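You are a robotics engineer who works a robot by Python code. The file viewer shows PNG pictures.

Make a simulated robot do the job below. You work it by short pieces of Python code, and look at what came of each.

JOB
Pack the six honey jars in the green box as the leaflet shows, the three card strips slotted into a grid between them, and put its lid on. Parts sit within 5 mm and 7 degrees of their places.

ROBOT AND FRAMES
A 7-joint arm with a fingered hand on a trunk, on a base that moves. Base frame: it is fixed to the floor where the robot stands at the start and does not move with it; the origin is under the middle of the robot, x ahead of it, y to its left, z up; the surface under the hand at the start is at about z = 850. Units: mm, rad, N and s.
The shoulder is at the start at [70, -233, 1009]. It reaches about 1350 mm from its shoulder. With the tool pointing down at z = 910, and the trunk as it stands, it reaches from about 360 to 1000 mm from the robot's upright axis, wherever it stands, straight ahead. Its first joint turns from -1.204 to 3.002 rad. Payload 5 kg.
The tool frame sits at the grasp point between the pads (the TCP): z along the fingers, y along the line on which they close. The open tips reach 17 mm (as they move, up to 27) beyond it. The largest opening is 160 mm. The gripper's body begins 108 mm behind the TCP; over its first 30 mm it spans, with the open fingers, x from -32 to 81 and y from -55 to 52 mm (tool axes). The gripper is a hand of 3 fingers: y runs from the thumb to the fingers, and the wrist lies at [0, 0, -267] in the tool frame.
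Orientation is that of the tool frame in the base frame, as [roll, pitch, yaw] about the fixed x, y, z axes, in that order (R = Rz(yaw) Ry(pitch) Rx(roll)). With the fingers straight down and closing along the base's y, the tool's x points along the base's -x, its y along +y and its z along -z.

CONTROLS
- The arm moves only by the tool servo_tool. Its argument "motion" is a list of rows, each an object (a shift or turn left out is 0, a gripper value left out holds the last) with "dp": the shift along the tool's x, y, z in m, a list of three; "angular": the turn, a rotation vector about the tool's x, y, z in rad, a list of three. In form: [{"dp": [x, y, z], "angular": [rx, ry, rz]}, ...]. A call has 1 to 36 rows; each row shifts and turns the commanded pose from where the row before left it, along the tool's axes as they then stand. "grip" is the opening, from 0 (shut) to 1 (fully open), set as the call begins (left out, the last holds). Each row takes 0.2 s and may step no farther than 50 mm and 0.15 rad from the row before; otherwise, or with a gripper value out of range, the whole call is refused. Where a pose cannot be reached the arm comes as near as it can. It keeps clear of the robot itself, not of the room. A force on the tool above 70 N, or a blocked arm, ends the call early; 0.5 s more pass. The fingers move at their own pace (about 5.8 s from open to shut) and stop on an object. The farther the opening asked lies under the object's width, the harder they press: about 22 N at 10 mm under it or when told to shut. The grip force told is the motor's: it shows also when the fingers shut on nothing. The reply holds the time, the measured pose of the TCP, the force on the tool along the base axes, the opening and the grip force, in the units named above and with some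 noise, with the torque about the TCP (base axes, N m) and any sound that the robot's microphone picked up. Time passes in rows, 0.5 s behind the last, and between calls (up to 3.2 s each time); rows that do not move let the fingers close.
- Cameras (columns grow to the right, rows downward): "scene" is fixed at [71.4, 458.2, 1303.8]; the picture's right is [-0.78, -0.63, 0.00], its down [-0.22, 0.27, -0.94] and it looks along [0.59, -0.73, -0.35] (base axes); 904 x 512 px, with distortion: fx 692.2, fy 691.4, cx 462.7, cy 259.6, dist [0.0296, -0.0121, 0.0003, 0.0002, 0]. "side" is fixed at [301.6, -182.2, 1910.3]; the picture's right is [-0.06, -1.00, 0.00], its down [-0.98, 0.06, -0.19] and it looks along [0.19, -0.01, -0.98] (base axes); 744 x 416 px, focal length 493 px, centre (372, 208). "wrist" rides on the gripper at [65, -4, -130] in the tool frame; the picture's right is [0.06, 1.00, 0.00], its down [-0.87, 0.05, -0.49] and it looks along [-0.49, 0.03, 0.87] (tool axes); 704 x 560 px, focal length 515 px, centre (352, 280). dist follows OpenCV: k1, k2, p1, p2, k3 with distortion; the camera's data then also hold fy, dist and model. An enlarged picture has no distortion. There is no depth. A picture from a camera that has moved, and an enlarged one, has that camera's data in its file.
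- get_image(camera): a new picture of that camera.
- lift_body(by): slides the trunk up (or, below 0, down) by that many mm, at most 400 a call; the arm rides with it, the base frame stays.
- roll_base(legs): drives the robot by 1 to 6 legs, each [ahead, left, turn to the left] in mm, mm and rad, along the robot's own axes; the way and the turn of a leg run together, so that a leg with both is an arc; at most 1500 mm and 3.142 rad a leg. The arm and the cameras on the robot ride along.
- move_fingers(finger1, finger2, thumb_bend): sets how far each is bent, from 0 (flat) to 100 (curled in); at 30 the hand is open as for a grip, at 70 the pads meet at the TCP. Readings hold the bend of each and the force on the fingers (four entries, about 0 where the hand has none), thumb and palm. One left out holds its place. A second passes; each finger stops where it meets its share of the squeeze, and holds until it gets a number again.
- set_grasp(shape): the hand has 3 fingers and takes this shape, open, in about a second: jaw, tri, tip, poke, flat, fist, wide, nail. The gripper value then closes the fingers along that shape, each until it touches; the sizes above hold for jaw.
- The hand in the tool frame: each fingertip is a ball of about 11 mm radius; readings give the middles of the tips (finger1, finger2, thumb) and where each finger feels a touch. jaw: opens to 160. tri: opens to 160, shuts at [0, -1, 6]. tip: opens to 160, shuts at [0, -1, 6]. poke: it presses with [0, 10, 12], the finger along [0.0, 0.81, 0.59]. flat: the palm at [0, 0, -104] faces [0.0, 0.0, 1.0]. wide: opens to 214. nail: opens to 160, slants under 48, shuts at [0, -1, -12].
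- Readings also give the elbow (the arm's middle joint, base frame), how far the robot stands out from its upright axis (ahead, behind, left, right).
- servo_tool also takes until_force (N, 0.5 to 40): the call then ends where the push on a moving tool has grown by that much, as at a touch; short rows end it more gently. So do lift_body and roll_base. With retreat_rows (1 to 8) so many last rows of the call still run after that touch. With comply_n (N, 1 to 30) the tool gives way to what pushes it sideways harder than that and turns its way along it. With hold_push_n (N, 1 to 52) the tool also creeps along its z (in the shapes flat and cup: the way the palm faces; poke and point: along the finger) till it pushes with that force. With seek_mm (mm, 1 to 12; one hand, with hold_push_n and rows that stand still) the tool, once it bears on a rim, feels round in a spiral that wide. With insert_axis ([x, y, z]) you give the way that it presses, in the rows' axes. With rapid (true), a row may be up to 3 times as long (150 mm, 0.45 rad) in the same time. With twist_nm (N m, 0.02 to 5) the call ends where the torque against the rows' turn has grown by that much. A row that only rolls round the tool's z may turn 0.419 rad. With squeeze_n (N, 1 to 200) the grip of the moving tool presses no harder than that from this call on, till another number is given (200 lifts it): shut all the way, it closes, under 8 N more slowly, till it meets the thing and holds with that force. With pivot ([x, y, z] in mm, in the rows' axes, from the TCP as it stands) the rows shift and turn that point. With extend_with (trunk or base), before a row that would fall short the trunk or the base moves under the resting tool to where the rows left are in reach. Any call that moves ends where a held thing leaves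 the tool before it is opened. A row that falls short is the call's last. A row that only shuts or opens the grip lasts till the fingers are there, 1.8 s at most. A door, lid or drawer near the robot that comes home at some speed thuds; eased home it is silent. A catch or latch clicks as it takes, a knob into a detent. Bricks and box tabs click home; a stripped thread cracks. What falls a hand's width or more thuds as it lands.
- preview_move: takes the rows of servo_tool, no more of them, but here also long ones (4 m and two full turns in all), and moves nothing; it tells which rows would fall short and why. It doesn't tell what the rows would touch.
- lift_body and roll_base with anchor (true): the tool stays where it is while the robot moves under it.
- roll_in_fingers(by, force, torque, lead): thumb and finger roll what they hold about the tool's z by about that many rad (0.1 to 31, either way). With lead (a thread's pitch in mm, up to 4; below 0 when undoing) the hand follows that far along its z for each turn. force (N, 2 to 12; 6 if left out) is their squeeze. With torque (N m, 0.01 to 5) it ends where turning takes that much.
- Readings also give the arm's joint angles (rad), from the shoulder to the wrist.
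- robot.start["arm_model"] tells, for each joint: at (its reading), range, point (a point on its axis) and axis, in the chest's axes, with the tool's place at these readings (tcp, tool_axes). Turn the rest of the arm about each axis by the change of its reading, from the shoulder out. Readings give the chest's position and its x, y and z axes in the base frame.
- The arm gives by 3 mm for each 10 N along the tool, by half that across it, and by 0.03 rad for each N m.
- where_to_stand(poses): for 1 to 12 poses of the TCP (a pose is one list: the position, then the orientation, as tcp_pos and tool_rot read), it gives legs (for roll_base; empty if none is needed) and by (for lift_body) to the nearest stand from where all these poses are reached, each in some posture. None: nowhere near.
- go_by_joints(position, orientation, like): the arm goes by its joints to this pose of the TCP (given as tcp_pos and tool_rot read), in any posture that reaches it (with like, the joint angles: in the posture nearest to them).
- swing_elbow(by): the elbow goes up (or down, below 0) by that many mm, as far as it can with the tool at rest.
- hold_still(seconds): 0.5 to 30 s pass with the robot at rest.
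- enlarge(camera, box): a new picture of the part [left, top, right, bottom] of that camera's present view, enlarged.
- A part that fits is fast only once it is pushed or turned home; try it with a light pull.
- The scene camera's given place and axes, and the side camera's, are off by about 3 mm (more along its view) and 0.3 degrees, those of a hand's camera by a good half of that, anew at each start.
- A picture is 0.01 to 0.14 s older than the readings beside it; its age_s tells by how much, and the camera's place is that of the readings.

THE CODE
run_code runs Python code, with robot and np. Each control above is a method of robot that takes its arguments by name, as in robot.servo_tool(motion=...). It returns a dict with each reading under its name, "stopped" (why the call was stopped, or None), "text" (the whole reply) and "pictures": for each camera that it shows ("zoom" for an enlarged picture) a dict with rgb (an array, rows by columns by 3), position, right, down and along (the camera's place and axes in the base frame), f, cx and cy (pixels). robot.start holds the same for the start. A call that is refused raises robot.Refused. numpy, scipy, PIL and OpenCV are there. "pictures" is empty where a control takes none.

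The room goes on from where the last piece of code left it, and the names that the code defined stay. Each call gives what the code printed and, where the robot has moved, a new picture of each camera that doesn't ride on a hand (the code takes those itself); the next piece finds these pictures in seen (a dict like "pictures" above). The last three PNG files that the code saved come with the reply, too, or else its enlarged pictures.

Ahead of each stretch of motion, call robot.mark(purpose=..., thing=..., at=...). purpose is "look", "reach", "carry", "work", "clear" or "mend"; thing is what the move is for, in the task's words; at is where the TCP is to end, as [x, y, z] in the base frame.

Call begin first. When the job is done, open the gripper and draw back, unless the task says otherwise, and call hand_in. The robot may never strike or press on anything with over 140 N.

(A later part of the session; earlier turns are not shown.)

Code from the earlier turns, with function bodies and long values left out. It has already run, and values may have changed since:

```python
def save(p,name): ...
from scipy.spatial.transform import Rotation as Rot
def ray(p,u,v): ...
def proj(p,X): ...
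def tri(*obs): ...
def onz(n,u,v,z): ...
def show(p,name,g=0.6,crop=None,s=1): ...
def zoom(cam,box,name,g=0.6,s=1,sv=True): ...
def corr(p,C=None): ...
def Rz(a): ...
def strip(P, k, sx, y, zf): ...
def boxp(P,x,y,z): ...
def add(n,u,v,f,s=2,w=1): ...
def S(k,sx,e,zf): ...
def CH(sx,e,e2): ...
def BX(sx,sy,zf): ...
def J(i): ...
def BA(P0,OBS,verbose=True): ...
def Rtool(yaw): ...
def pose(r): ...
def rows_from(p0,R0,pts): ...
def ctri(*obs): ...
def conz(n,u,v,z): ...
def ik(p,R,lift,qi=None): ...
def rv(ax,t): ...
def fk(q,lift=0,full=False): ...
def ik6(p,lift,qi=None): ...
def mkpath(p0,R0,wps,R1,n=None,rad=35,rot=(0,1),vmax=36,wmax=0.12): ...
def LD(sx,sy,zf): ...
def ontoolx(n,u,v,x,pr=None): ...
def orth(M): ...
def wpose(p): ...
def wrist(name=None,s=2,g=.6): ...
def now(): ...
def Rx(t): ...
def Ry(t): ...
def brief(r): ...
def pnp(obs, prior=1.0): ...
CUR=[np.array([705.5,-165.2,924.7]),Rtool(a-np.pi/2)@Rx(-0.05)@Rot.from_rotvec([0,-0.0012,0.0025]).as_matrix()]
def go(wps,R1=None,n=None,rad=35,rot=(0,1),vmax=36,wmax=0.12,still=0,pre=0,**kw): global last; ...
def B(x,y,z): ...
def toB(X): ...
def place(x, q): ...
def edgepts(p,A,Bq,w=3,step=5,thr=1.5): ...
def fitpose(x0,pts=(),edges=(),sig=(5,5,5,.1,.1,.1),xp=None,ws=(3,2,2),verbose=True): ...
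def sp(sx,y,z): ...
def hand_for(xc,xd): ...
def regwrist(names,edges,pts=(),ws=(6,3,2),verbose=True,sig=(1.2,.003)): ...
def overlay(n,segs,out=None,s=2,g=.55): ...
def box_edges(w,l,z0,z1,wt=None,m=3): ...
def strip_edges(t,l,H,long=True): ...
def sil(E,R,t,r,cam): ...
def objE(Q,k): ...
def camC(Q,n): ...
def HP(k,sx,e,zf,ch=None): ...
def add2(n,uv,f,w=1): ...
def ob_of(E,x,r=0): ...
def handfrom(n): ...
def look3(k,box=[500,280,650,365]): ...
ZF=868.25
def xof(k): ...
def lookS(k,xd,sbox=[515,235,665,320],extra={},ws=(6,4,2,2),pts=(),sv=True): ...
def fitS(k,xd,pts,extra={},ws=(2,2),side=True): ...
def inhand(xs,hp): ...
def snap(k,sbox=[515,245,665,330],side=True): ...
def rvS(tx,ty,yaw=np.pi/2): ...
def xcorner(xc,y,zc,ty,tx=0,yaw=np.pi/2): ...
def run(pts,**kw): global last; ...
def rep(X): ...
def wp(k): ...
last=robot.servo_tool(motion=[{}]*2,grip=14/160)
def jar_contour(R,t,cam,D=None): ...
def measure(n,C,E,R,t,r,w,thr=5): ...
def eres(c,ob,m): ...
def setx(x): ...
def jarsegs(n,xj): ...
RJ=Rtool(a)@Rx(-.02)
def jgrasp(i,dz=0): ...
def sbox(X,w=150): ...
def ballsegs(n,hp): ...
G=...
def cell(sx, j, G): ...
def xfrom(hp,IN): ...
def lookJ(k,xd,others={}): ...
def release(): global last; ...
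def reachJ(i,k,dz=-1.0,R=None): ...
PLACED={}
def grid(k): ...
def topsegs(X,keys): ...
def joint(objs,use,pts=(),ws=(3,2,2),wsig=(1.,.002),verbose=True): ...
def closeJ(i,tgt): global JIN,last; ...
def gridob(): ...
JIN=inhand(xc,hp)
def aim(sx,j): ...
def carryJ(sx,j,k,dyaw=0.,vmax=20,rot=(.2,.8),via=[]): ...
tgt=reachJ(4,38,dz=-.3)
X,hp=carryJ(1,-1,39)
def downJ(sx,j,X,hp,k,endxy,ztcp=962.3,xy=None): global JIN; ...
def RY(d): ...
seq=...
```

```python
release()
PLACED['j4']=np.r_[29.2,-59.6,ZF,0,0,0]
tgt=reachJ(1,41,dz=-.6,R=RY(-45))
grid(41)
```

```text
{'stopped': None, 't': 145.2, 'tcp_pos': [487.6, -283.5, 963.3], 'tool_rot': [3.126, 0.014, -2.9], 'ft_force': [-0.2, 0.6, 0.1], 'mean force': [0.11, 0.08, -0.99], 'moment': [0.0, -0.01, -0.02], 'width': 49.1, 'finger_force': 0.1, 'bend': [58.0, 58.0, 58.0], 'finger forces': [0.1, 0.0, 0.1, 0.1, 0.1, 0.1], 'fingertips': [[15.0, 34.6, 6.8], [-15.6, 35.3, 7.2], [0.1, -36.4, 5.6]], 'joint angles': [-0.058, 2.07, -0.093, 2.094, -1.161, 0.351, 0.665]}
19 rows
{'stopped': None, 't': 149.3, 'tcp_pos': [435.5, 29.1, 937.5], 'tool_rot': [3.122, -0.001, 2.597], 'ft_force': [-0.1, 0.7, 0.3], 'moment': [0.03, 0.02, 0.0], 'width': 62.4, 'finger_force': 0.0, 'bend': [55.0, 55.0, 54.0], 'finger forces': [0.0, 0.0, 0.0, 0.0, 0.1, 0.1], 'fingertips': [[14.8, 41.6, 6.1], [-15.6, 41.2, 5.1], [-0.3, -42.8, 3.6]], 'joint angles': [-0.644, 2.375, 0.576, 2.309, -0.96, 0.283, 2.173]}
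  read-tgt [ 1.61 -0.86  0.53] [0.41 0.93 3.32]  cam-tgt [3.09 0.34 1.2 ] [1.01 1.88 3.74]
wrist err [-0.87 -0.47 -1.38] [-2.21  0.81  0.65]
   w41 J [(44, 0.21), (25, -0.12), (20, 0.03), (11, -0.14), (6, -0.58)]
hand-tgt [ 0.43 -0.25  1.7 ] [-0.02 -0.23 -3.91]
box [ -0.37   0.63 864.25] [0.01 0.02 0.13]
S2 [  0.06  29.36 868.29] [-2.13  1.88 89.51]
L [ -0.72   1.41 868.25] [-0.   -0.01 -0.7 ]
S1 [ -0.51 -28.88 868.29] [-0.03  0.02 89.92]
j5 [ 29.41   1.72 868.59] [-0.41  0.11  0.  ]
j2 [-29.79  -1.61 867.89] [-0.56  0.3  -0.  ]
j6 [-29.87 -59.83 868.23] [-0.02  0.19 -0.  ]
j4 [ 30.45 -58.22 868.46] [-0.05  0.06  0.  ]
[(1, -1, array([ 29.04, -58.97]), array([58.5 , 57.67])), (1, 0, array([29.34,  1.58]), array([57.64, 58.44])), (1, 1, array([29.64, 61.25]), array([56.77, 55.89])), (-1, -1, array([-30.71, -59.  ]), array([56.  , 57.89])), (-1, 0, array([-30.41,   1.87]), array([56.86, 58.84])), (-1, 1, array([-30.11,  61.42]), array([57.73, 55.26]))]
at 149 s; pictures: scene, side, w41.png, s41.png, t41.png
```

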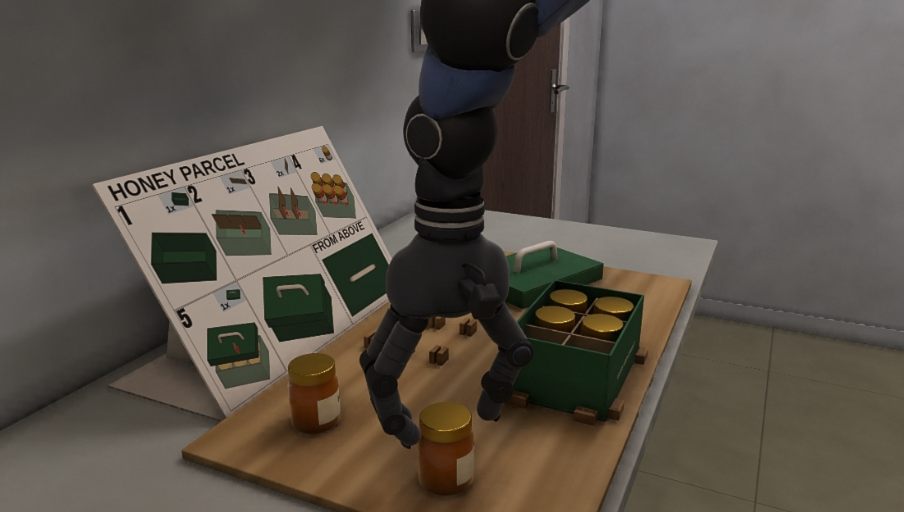

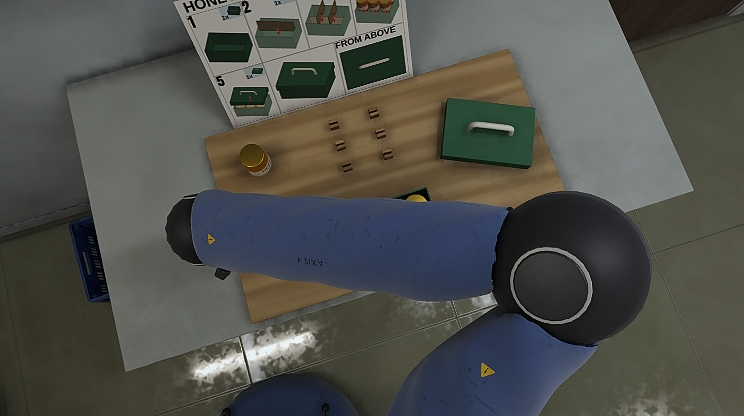

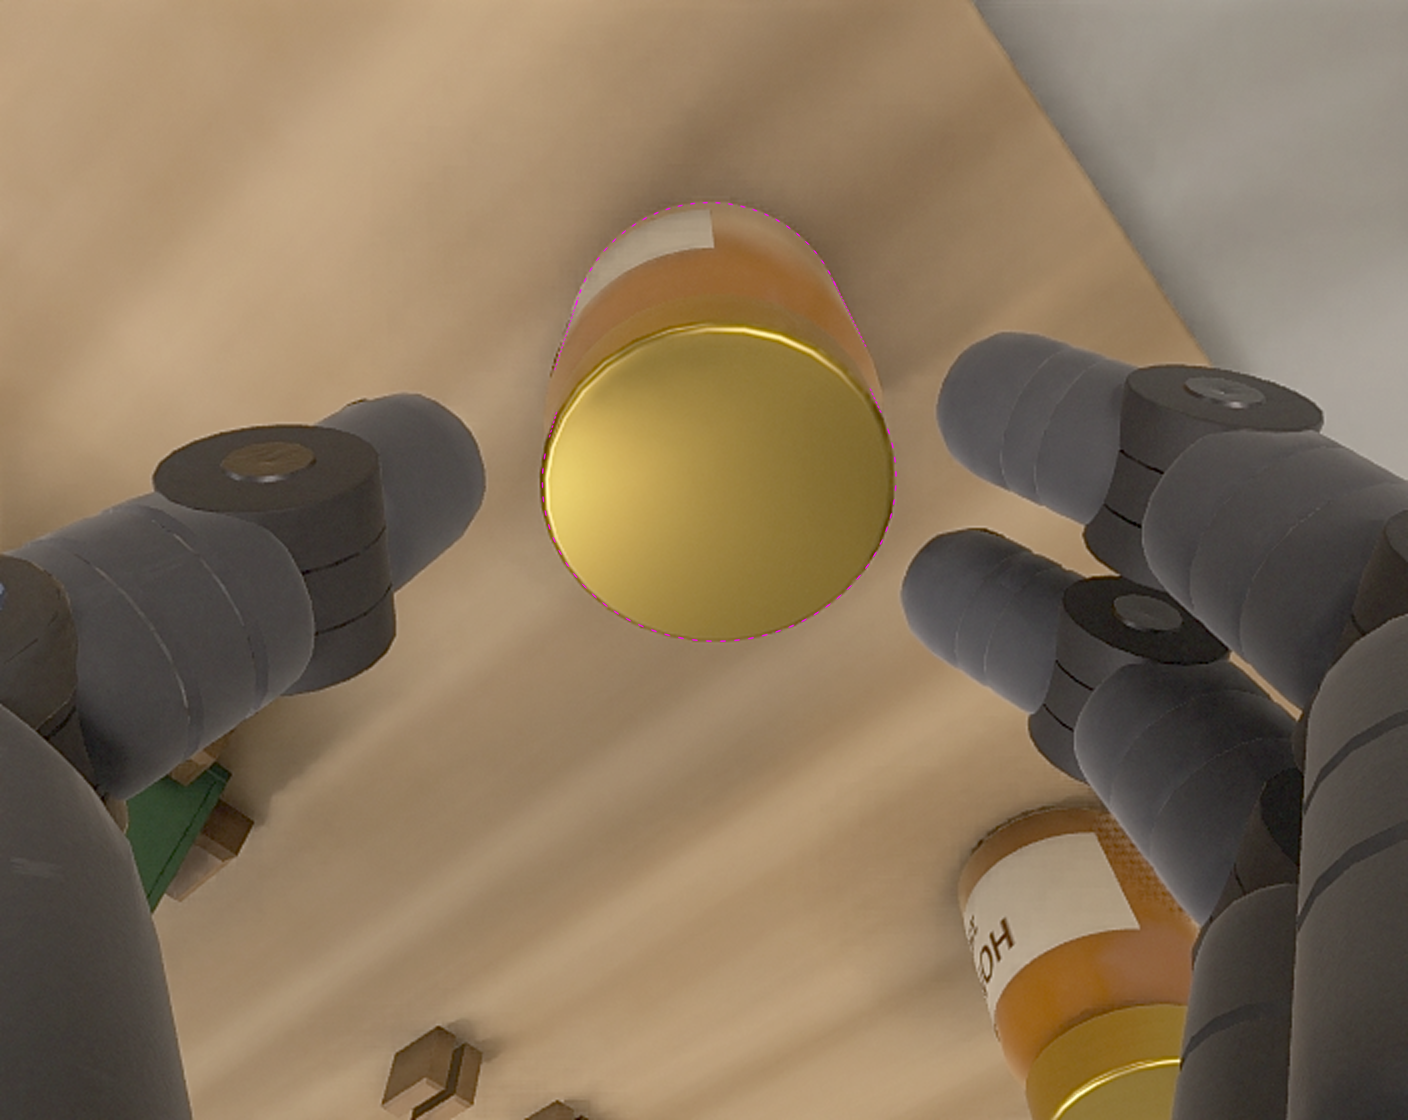

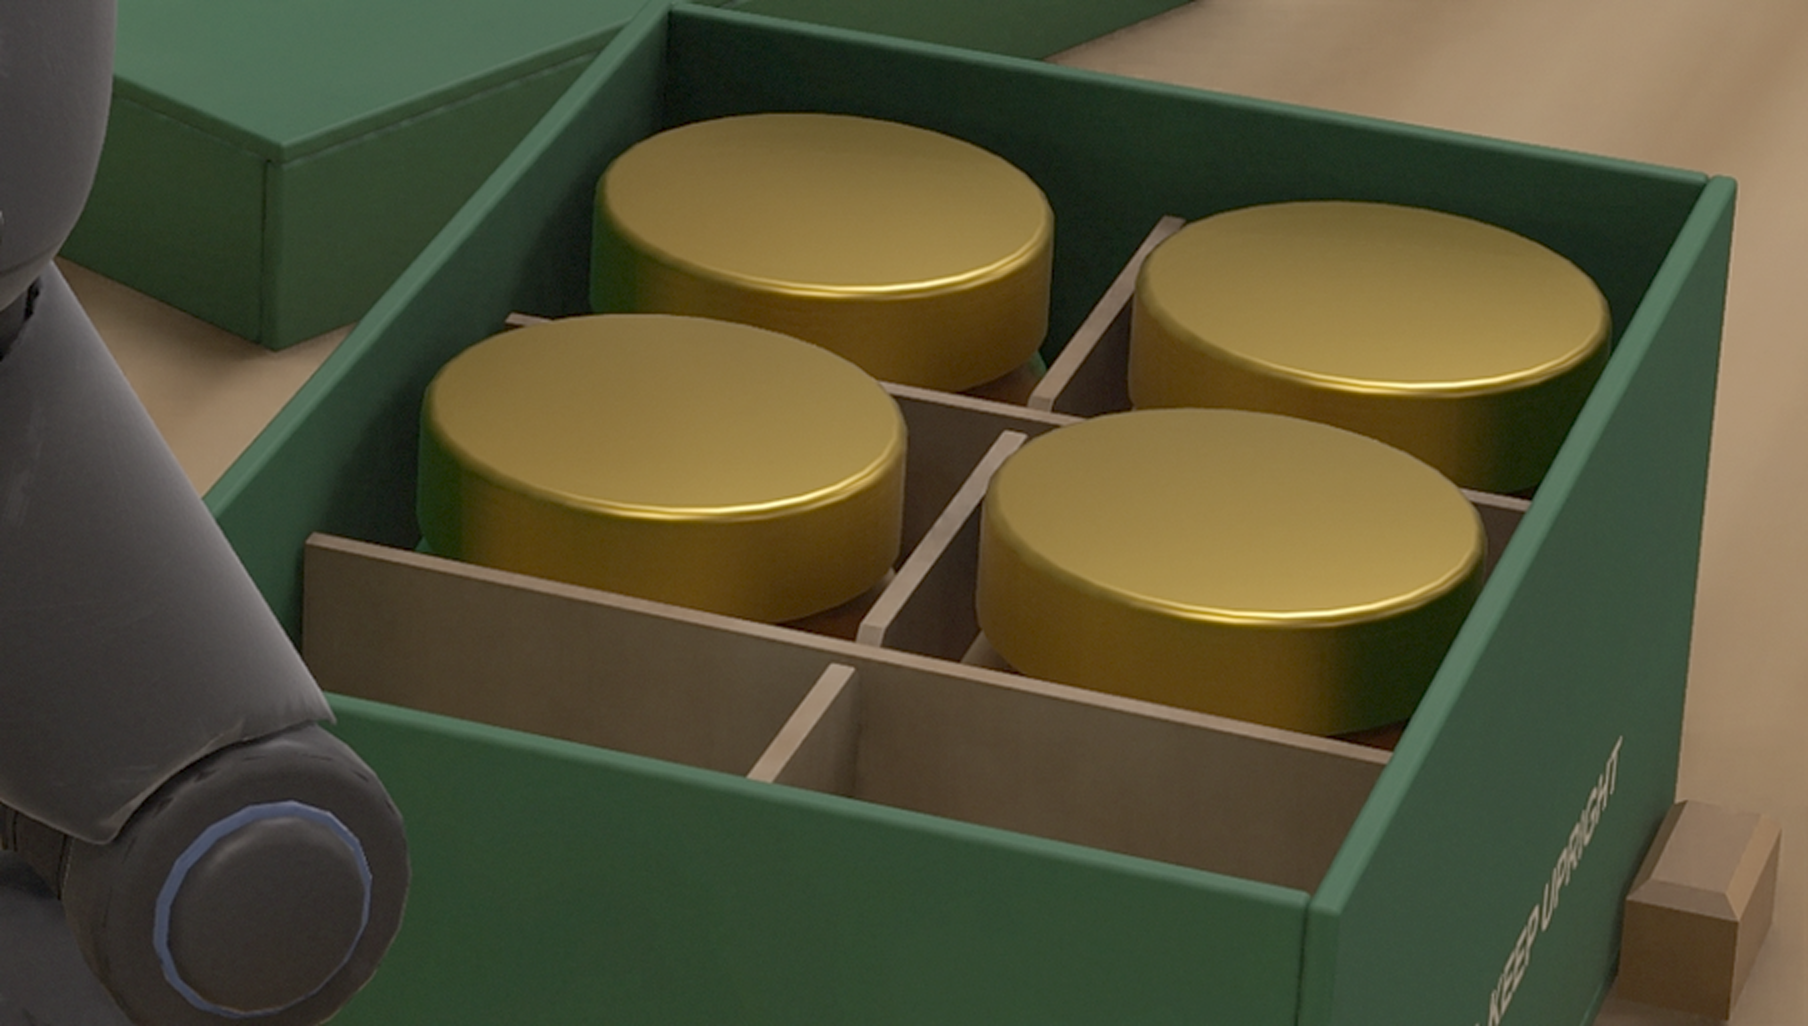

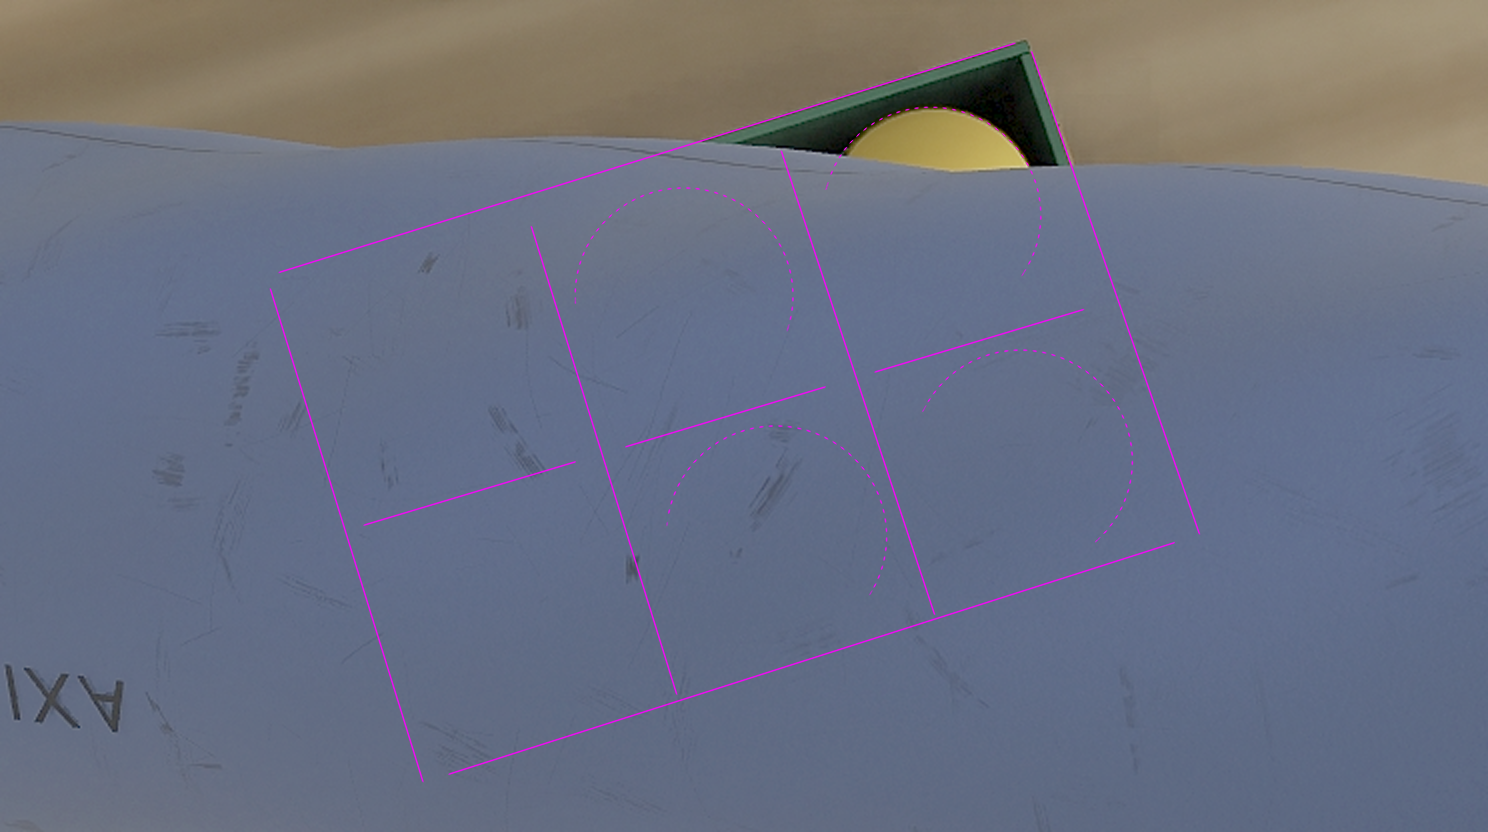

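```python
d=np.radians
G['S2']=np.r_[.01,29.1,868.29,d([-2.04,2.04,89.21])]
PLACED.update(j5=np.r_[29.7,1.7,ZF,0,0,0],j2=np.r_[-29.7,.1,ZF,0,0,0],j6=np.r_[-29.7,-59.6,ZF,0,0,0],j4=np.r_[30.5,-58.3,ZF,0,0,0])
closeJ(1,tgt)
X,hp=carryJ(-1,1,42,dyaw=d(-45))
```

```text
5 rows
{'stopped': None, 't': 150.8, 'tcp_pos': [434.7, 29.1, 934.8], 'tool_rot': [3.122, -0.001, 2.597], 'ft_force': [0.2, 0.3, -0.4], 'mean force': [0.21, 0.33, 0.23], 'moment': [0.02, 0.01, 0.0], 'width': 42.6, 'finger_force': 13.9, 'bend': [60.0, 60.0, 59.0], 'finger forces': [4.8, 5.0, 0.0, 0.0, 9.5, 0.0], 'fingertips': [[15.9, 31.4, 6.5], [-15.4, 30.6, 5.8], [0.1, -32.0, 3.4]], 'touch': [[11.4, 22.6, 6.2], [-11.4, 23.2, 6.4], [0.7, -23.7, 4.5]], 'joint angles': [-0.646, 2.375, 0.576, 2.309, -0.958, 0.279, 2.175]}
  read-tgt [ 0.81 -0.86 -2.17] [ 0.56  1.19 -0.58]  cam-tgt [ 1.87  0.15 -0.58] [-0.2   3.47 -1.34]
cap top in hand [-0.29  2.21 -0.56]
22 rows
{'stopped': None, 't': 155.7, 'tcp_pos': [397.7, -178.6, 1009.2], 'tool_rot': [3.119, -0.005, 1.81], 'ft_force': [0.2, 0.0, -2.7], 'moment': [0.02, 0.0, -0.02], 'width': 41.1, 'finger_force': 13.7, 'bend': [60.0, 60.0, 60.0], 'finger forces': [5.8, 5.7, 0.1, 0.1, 11.8, 0.1], 'fingertips': [[15.0, 30.5, 5.8], [-15.6, 30.0, 5.9], [0.4, -32.1, 4.3]], 'touch': [[10.7, 22.9, 6.2], [-12.2, 23.5, 7.2], [-0.2, -22.5, 4.7]], 'joint angles': [-0.023, 2.121, 0.084, 2.363, -1.178, 0.391, 2.559]}
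  read-tgt [ 0.38  0.19 -0.8 ] [-2.44  5.16  1.1 ]  cam-tgt [ 0.45 -0.29 -0.7 ] [-1.71  5.1   1.76]
aim [-30.11  62.09]
wrist err [ 0.8   0.01 -0.11] [-0.95 -0.94 -0.97]
J [-28.55  61.76 938.  ] deg [  0.32  -0.83 -45.12] sd [0.05 0.11 0.05] [0.15 0.12 1.15]
   w42 box [(56, 0.25), (40, 0.32), (6, 0.13), (28, 0.16), (23, 0.22), (15, -0.14), (45, 0.17)]
   w42 L [(14, -0.04), (6, -0.17), (12, -0.02)]
   w42 S1 [(17, -0.09), (16, 0.03)]
   w42 S2 []
   w42 j5 [(22, 0.07), (2, -0.29), (6, -0.24)]
   w42 j2 [(35, -0.12), (2, 0.95)]
   w42 j6 [(37, 0.15), (3, -0.68), (11, -0.09), (9, 0.19), (4, -0.1), (3, 0.45)]
   w42 j4 [(39, -0.01), (6, -0.03), (4, -0.1), (13, 0.1), (1, -1.09), (2, -0.28)]
   w42 J [(32, 0.19), (20, 0.12), (18, 0.17), (20, -0.08), (1, -1.15)]
   s42 J [(31, 0.14), (11, 0.14), (20, 0.11), (17, -0.19)]
hand-CUR [ 0.84 -0.23 -0.17] jar err [0.56 0.67 0.7 ] in hand [ 0.33  0.53 71.85]
at 156 s; pictures: scene, side, w42.png, s42.png
```

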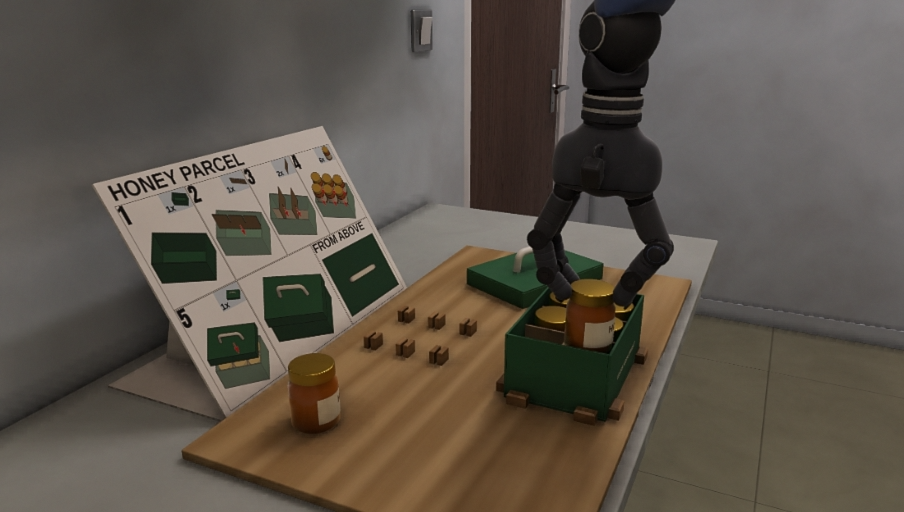

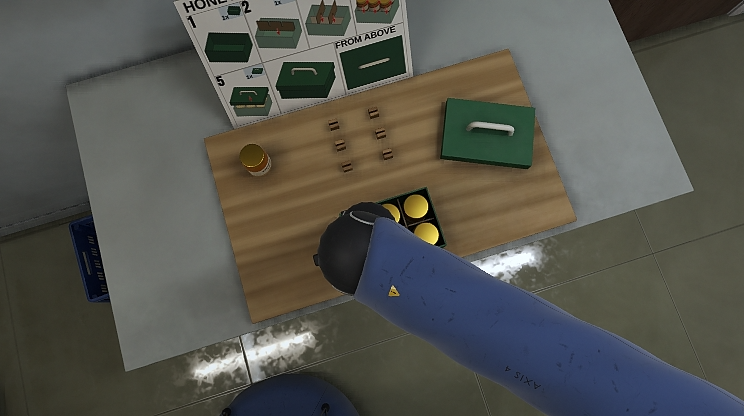

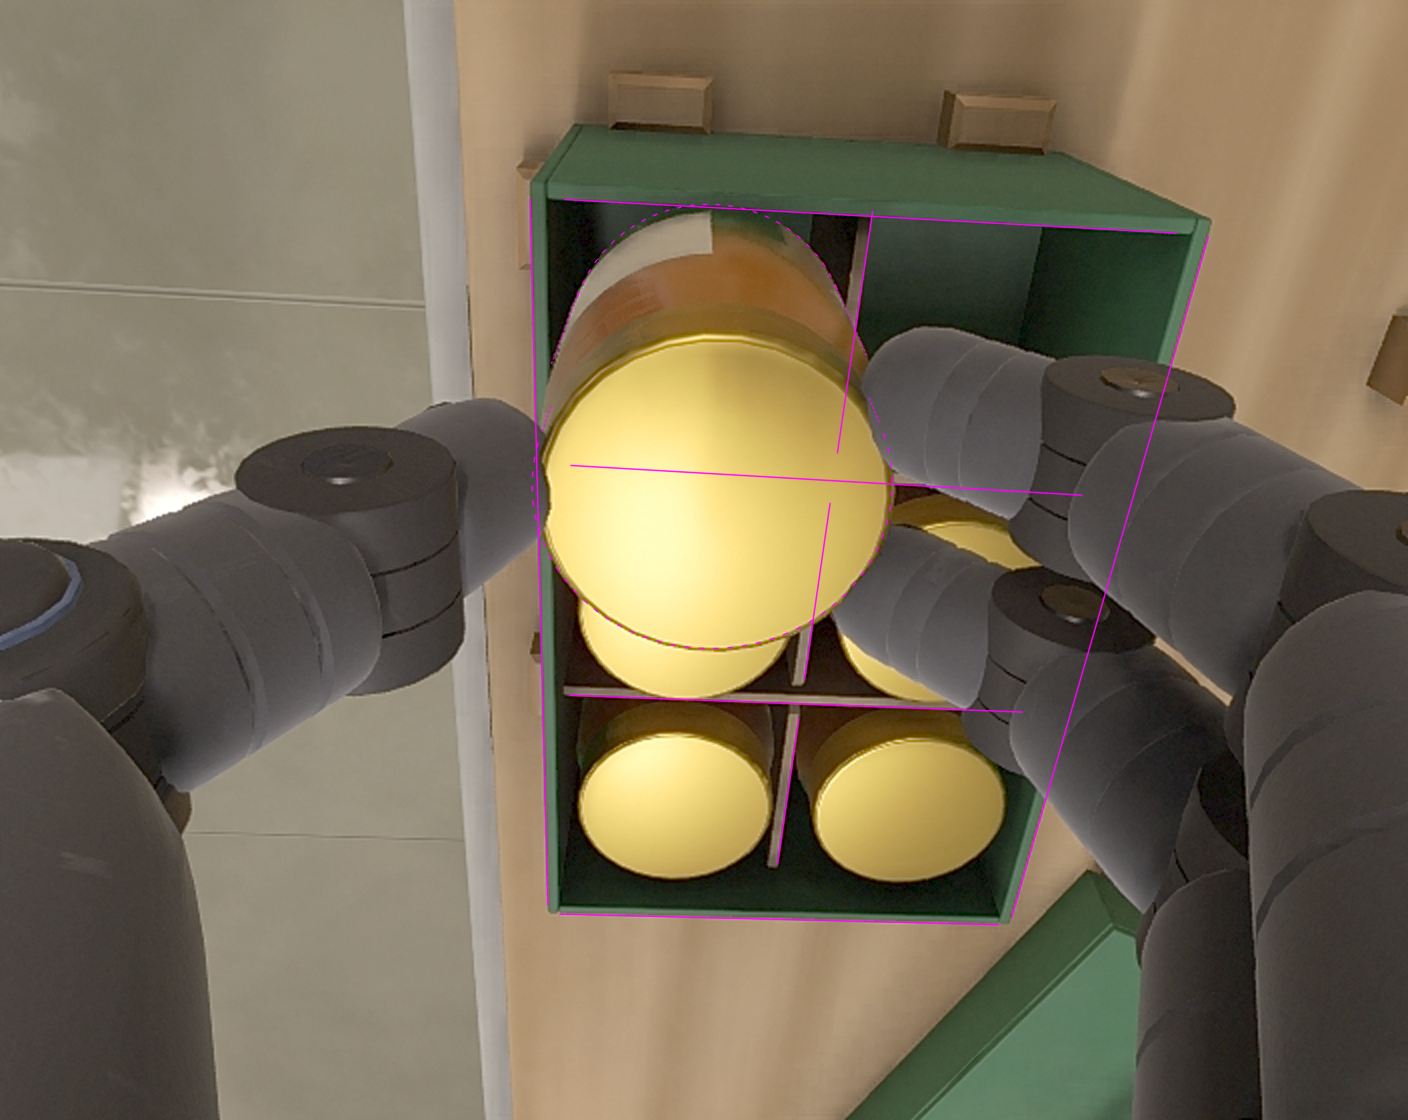

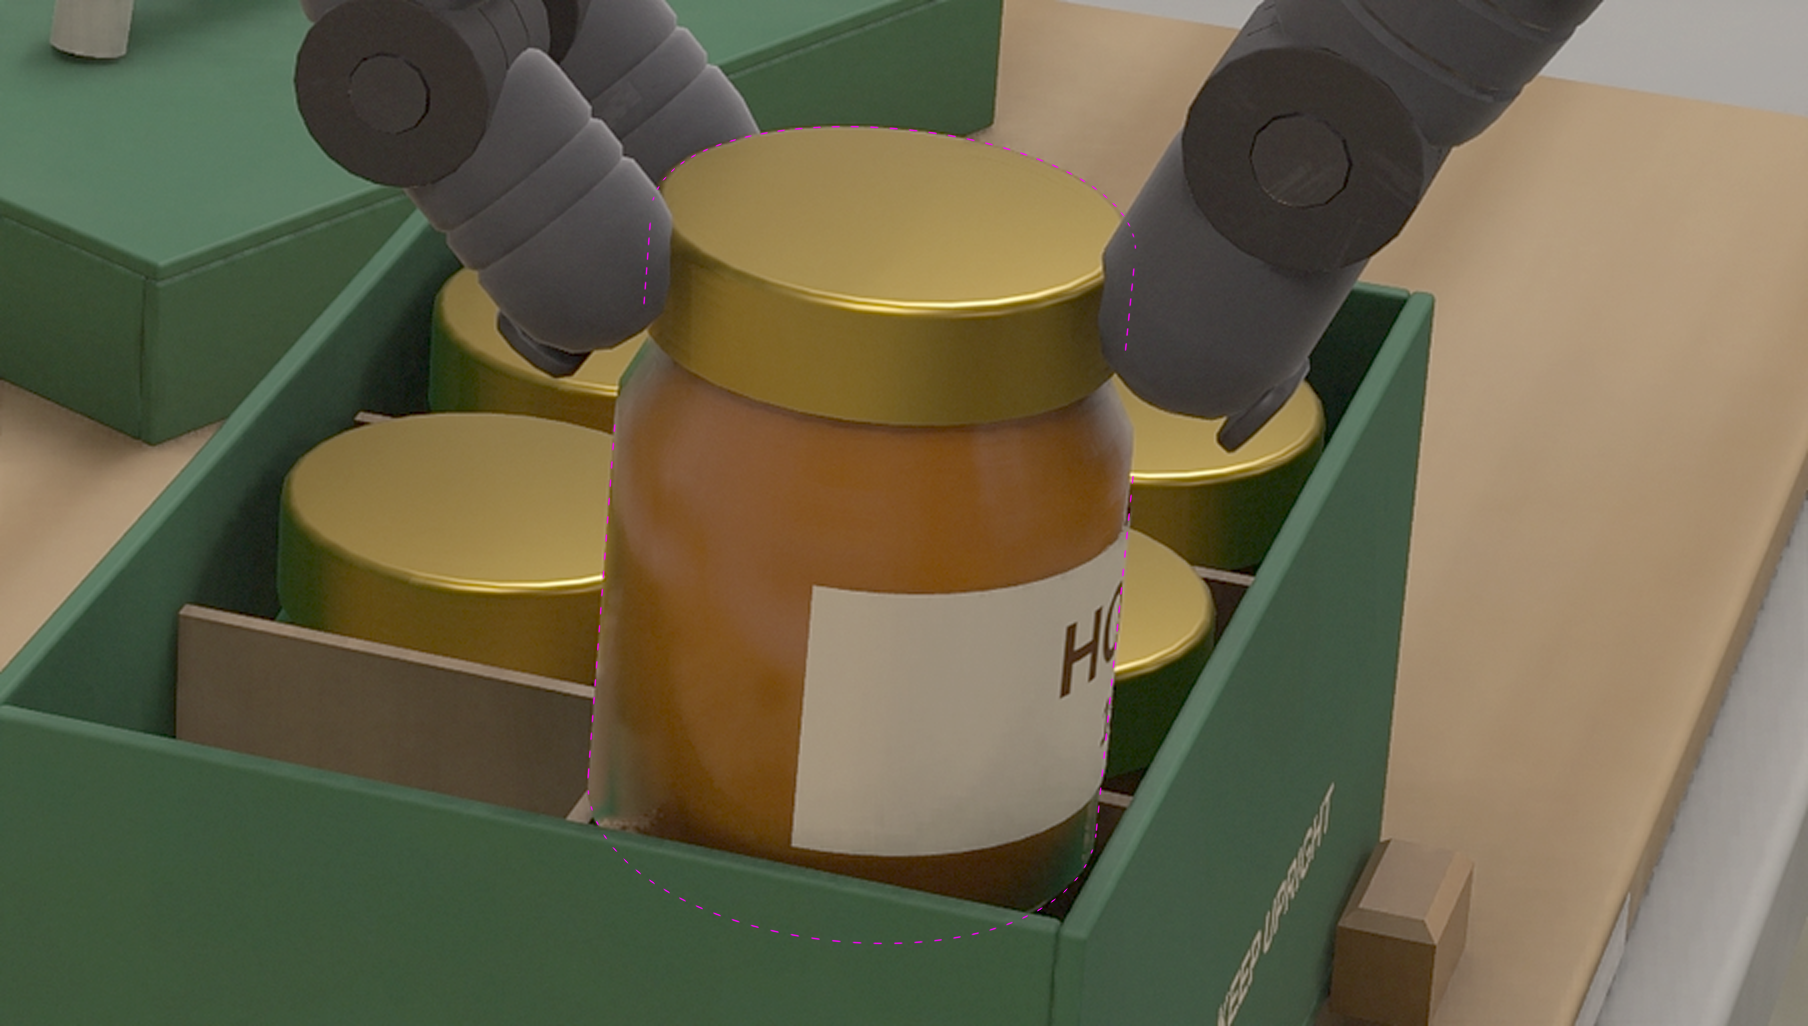

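```python
def untwist(x,yaw):
    ax=Rot.from_rotvec([x[3],x[4],yaw]).as_matrix()[:,2];return np.r_[x[:3],np.cross([0,0,1],ax)]
X['J']=untwist(X['J'],d(-45.12));print(np.degrees(X['J'][3:]))
downJ(-1,1,X,hp,43,[-30.7,61.3],xy=[-30.2,62.1])
```

```text
[-0.02 -0.87  0.  ]
14 rows
{'stopped': None, 't': 158.8, 'tcp_pos': [396.5, -181.3, 960.5], 'tool_rot': [3.133, -0.002, 1.807], 'ft_force': [0.1, -0.2, -1.0], 'moment': [-0.02, 0.05, 0.02], 'width': 41.2, 'finger_force': 14.0, 'bend': [60.0, 60.0, 60.0], 'finger forces': [6.0, 5.8, 0.0, 0.1, 13.6, 0.0], 'fingertips': [[15.0, 30.5, 5.8], [-15.6, 30.0, 5.9], [0.4, -32.1, 4.3]], 'touch': [[11.0, 22.9, 5.9], [-11.7, 22.8, 6.7], [0.0, -24.1, 5.8]], 'joint angles': [-0.11, 2.089, 0.07, 2.372, -1.148, 0.302, 2.566]}
at 159 s; pictures: scene, side, w43.png, s43.png
```

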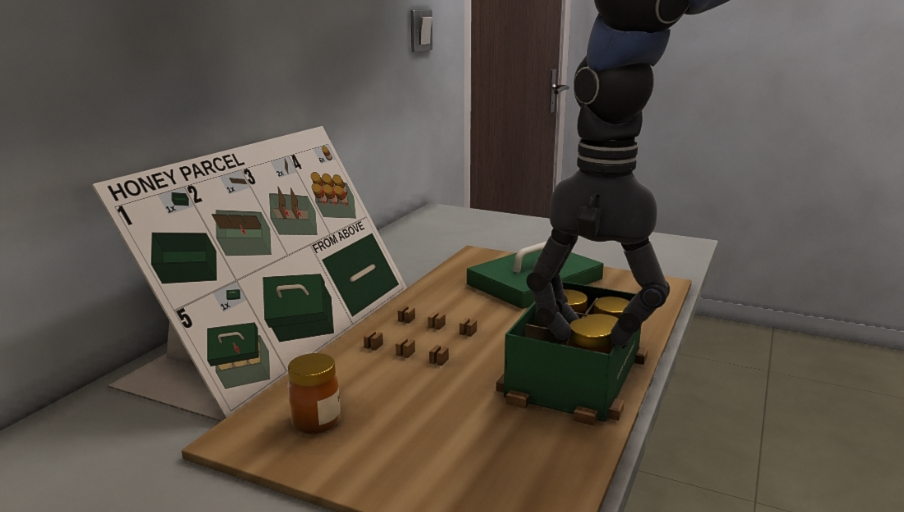

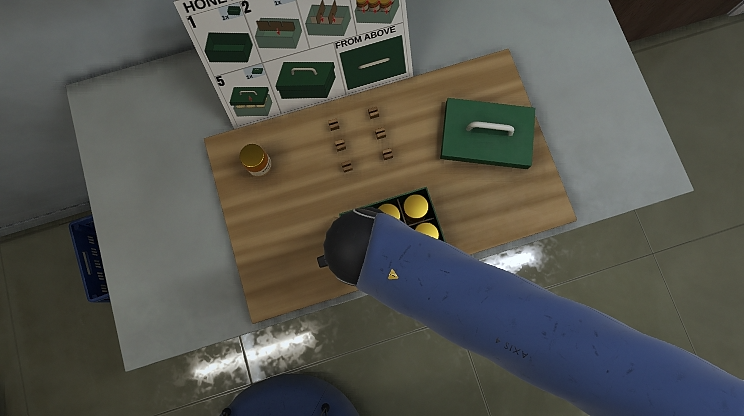

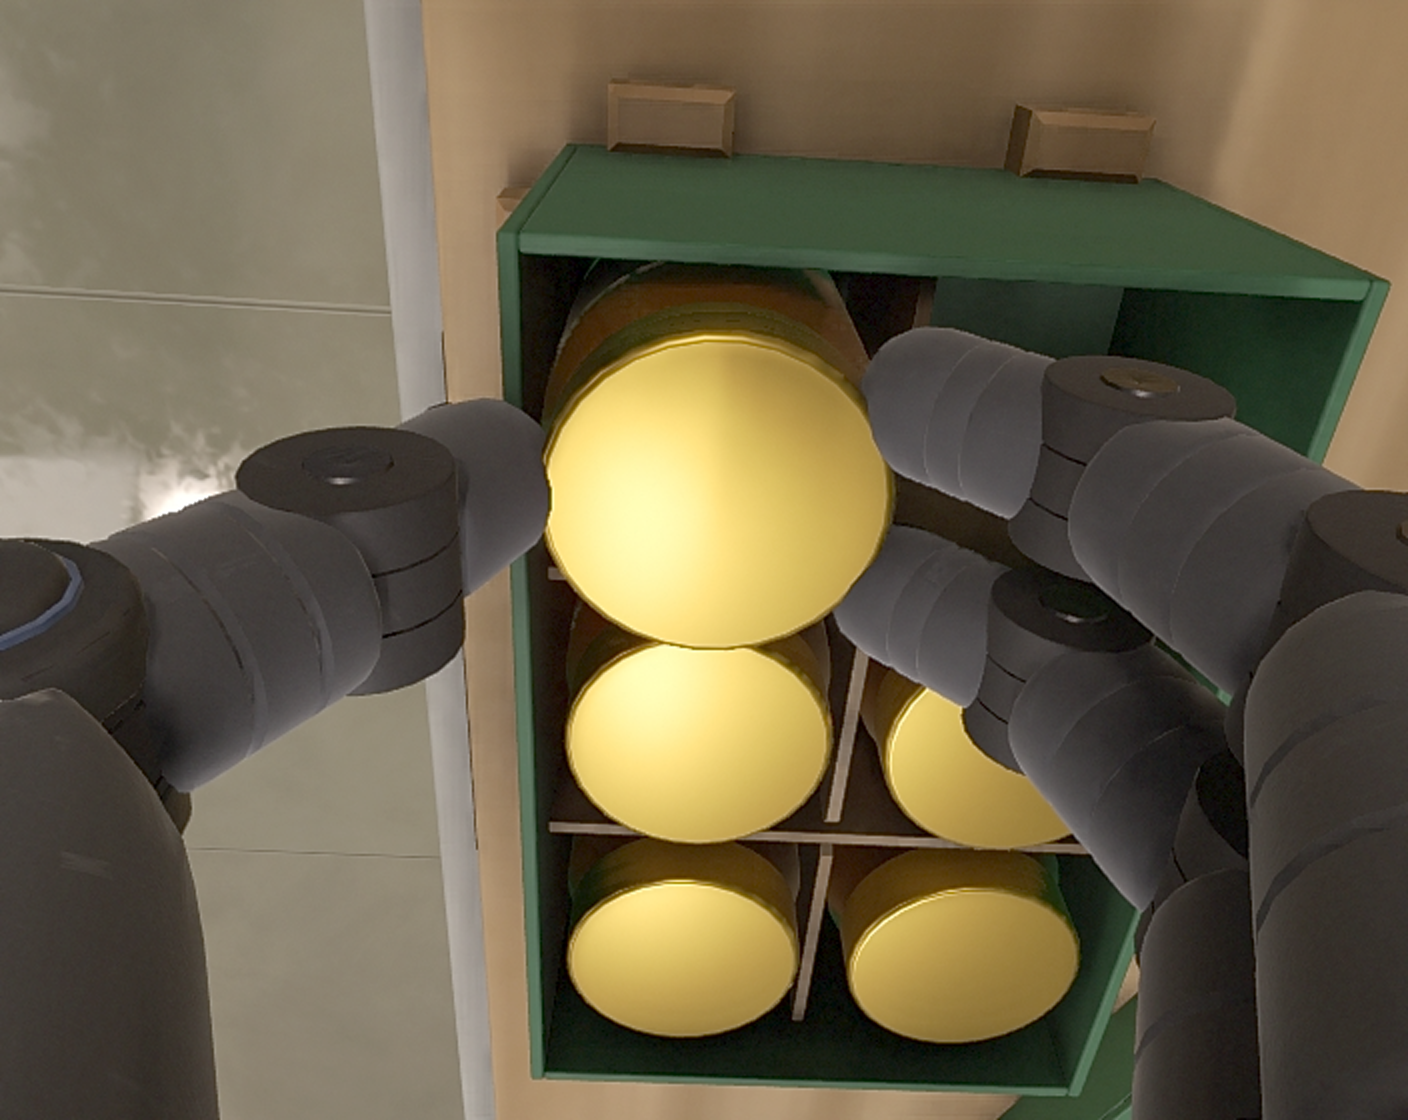

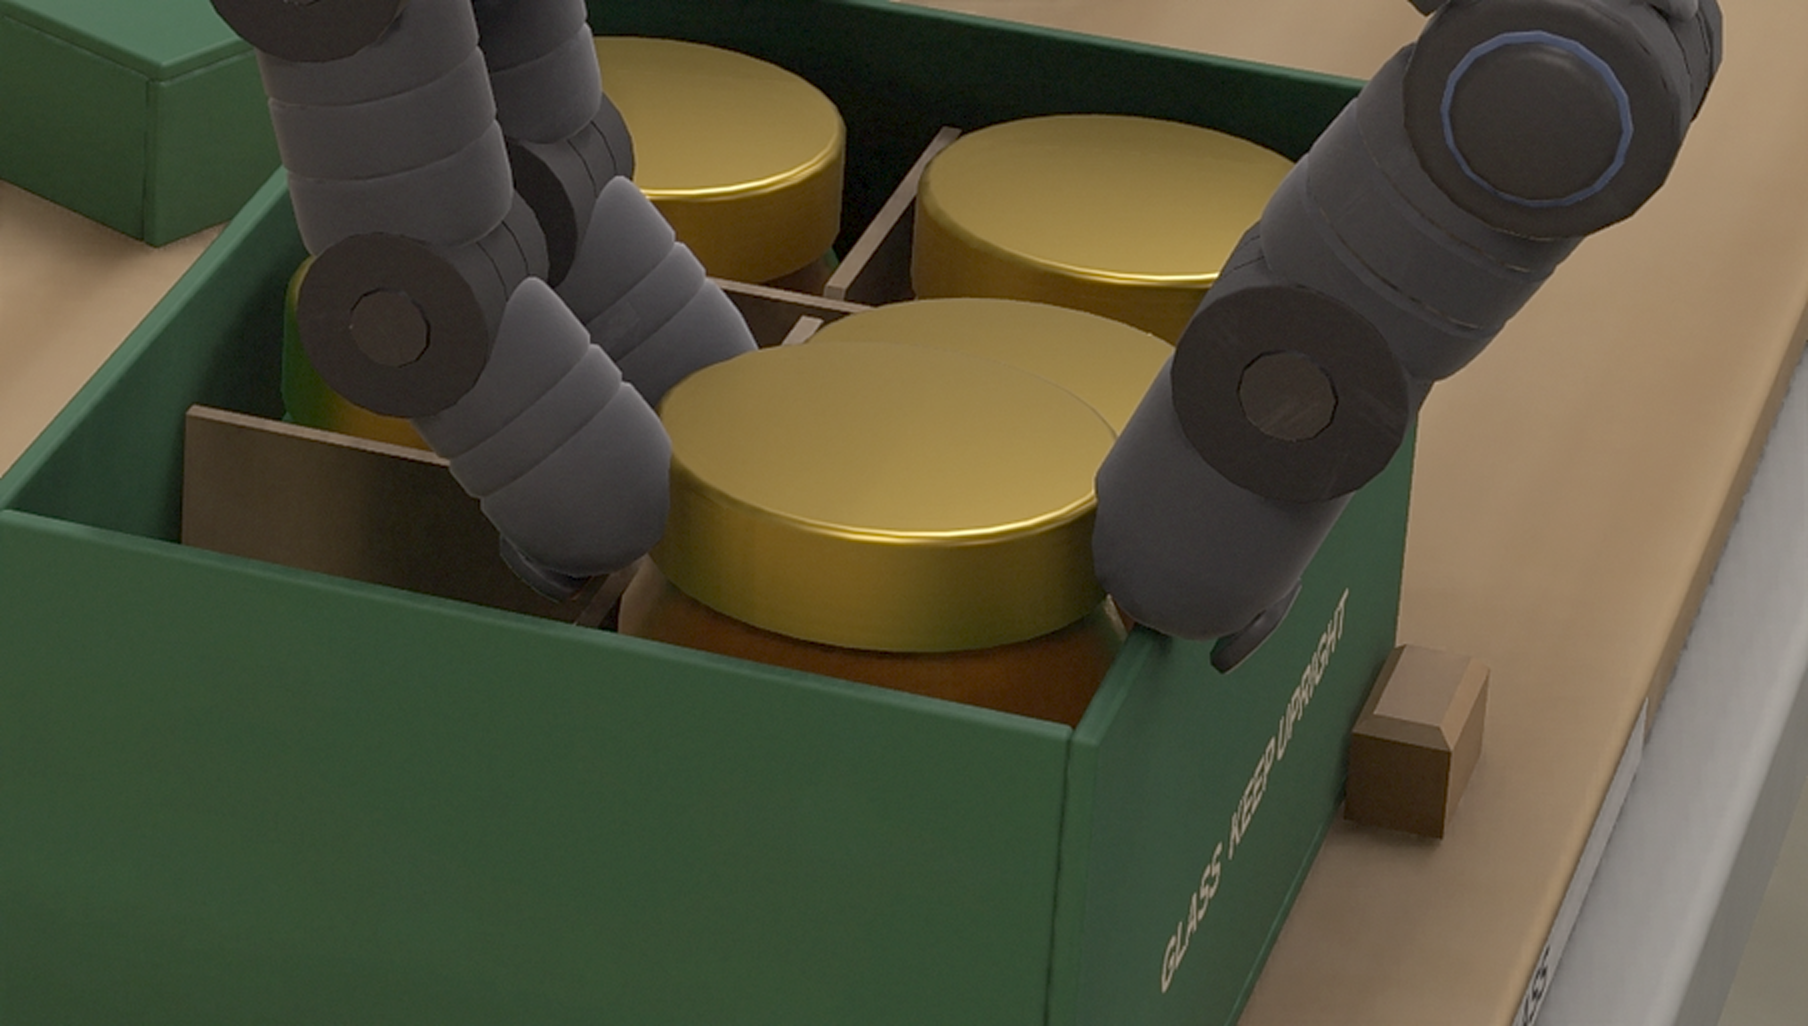

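```python
release()
PLACED['j1']=np.r_[-30.5,61.3,ZF,0,0,0]
tgt=reachJ(3,44,dz=-1.0,R=RJ)
G0={k:v.copy() for k,v in G.items()};PL0={k:v.copy() for k,v in PLACED.items()}
grid(44)
```

```text
{'stopped': None, 't': 160.0, 'tcp_pos': [397.0, -181.3, 960.1], 'tool_rot': [3.133, -0.001, 1.807], 'ft_force': [0.6, 0.0, 0.5], 'mean force': [0.1, 0.08, 0.04], 'moment': [0.0, 0.0, -0.01], 'width': 48.6, 'finger_force': 0.2, 'bend': [58.0, 58.0, 57.0], 'finger forces': [0.1, 0.0, 0.1, 0.0, 0.3, 0.0], 'fingertips': [[15.0, 33.7, 5.6], [-14.5, 34.3, 7.0], [0.1, -36.1, 4.2]], 'joint angles': [-0.112, 2.089, 0.072, 2.37, -1.148, 0.3, 2.566]}
26 rows
{'stopped': None, 't': 165.5, 'tcp_pos': [613.9, 43.4, 933.7], 'tool_rot': [3.126, -0.003, -2.897], 'ft_force': [0.1, 0.6, 0.2], 'moment': [-0.02, 0.03, 0.01], 'width': 61.6, 'finger_force': 0.0, 'bend': [55.0, 55.0, 54.0], 'finger forces': [0.0, 0.0, 0.0, 0.0, 0.0, 0.0], 'fingertips': [[15.1, 41.1, 5.2], [-15.6, 41.0, 7.8], [0.4, -42.7, 4.1]], 'joint angles': [-0.843, 2.433, 0.668, 1.873, -1.044, 0.401, 1.096]}
  read-tgt [-0.03 -0.7  -2.87] [ 4.41  3.01 -0.43]  cam-tgt [-0.01 -1.77 -2.36] [ 4.37  2.47 -2.16]
wrist err [ 0.71 -0.76 -0.06] [-0.48  1.02  0.34]
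   w44 J [(44, 0.01), (16, 0.09), (20, 0.04), (19, -0.2), (6, -0.47), (4, 0.55)]
hand-tgt [-0.9  -0.04 -1.46] [-3.29  2.01  2.41]
box [ -0.45   0.49 864.19] [0.   0.02 0.14]
S2 [ -0.11  27.6  868.28] [-2.22  2.22 89.8 ]
L [ -0.84   1.41 868.21] [-0.    0.03 -0.66]
S1 [ -0.51 -28.89 868.28] [-0.03  0.01 89.93]
j5 [ 29.26   1.51 868.45] [-0.28  0.25 -0.  ]
j2 [-30.11  -0.61 868.33] [-0.45  0.26 -0.  ]
j6 [-29.77 -59.75 868.24] [ 0.03  0.01 -0.  ]
j4 [ 30.8  -59.65 867.84] [-0.05  0.06  0.  ]
j1 [-30.17  59.49 868.23] [-0.29  0.03  0.  ]
[(1, -1, array([ 28.99, -59.04]), array([58.46, 57.79])), (1, 0, array([29.26,  0.94]), array([57.63, 57.16])), (1, 1, array([29.54, 60.54]), array([56.79, 57.04])), (-1, -1, array([-30.76, -59.08]), array([56.04, 58.01])), (-1, 0, array([-30.49,   1.06]), array([56.87, 57.28])), (-1, 1, array([-30.21,  60.56]), array([57.71, 56.71]))]
at 166 s; pictures: scene, side, w44.png, s44.png, t44.png
```

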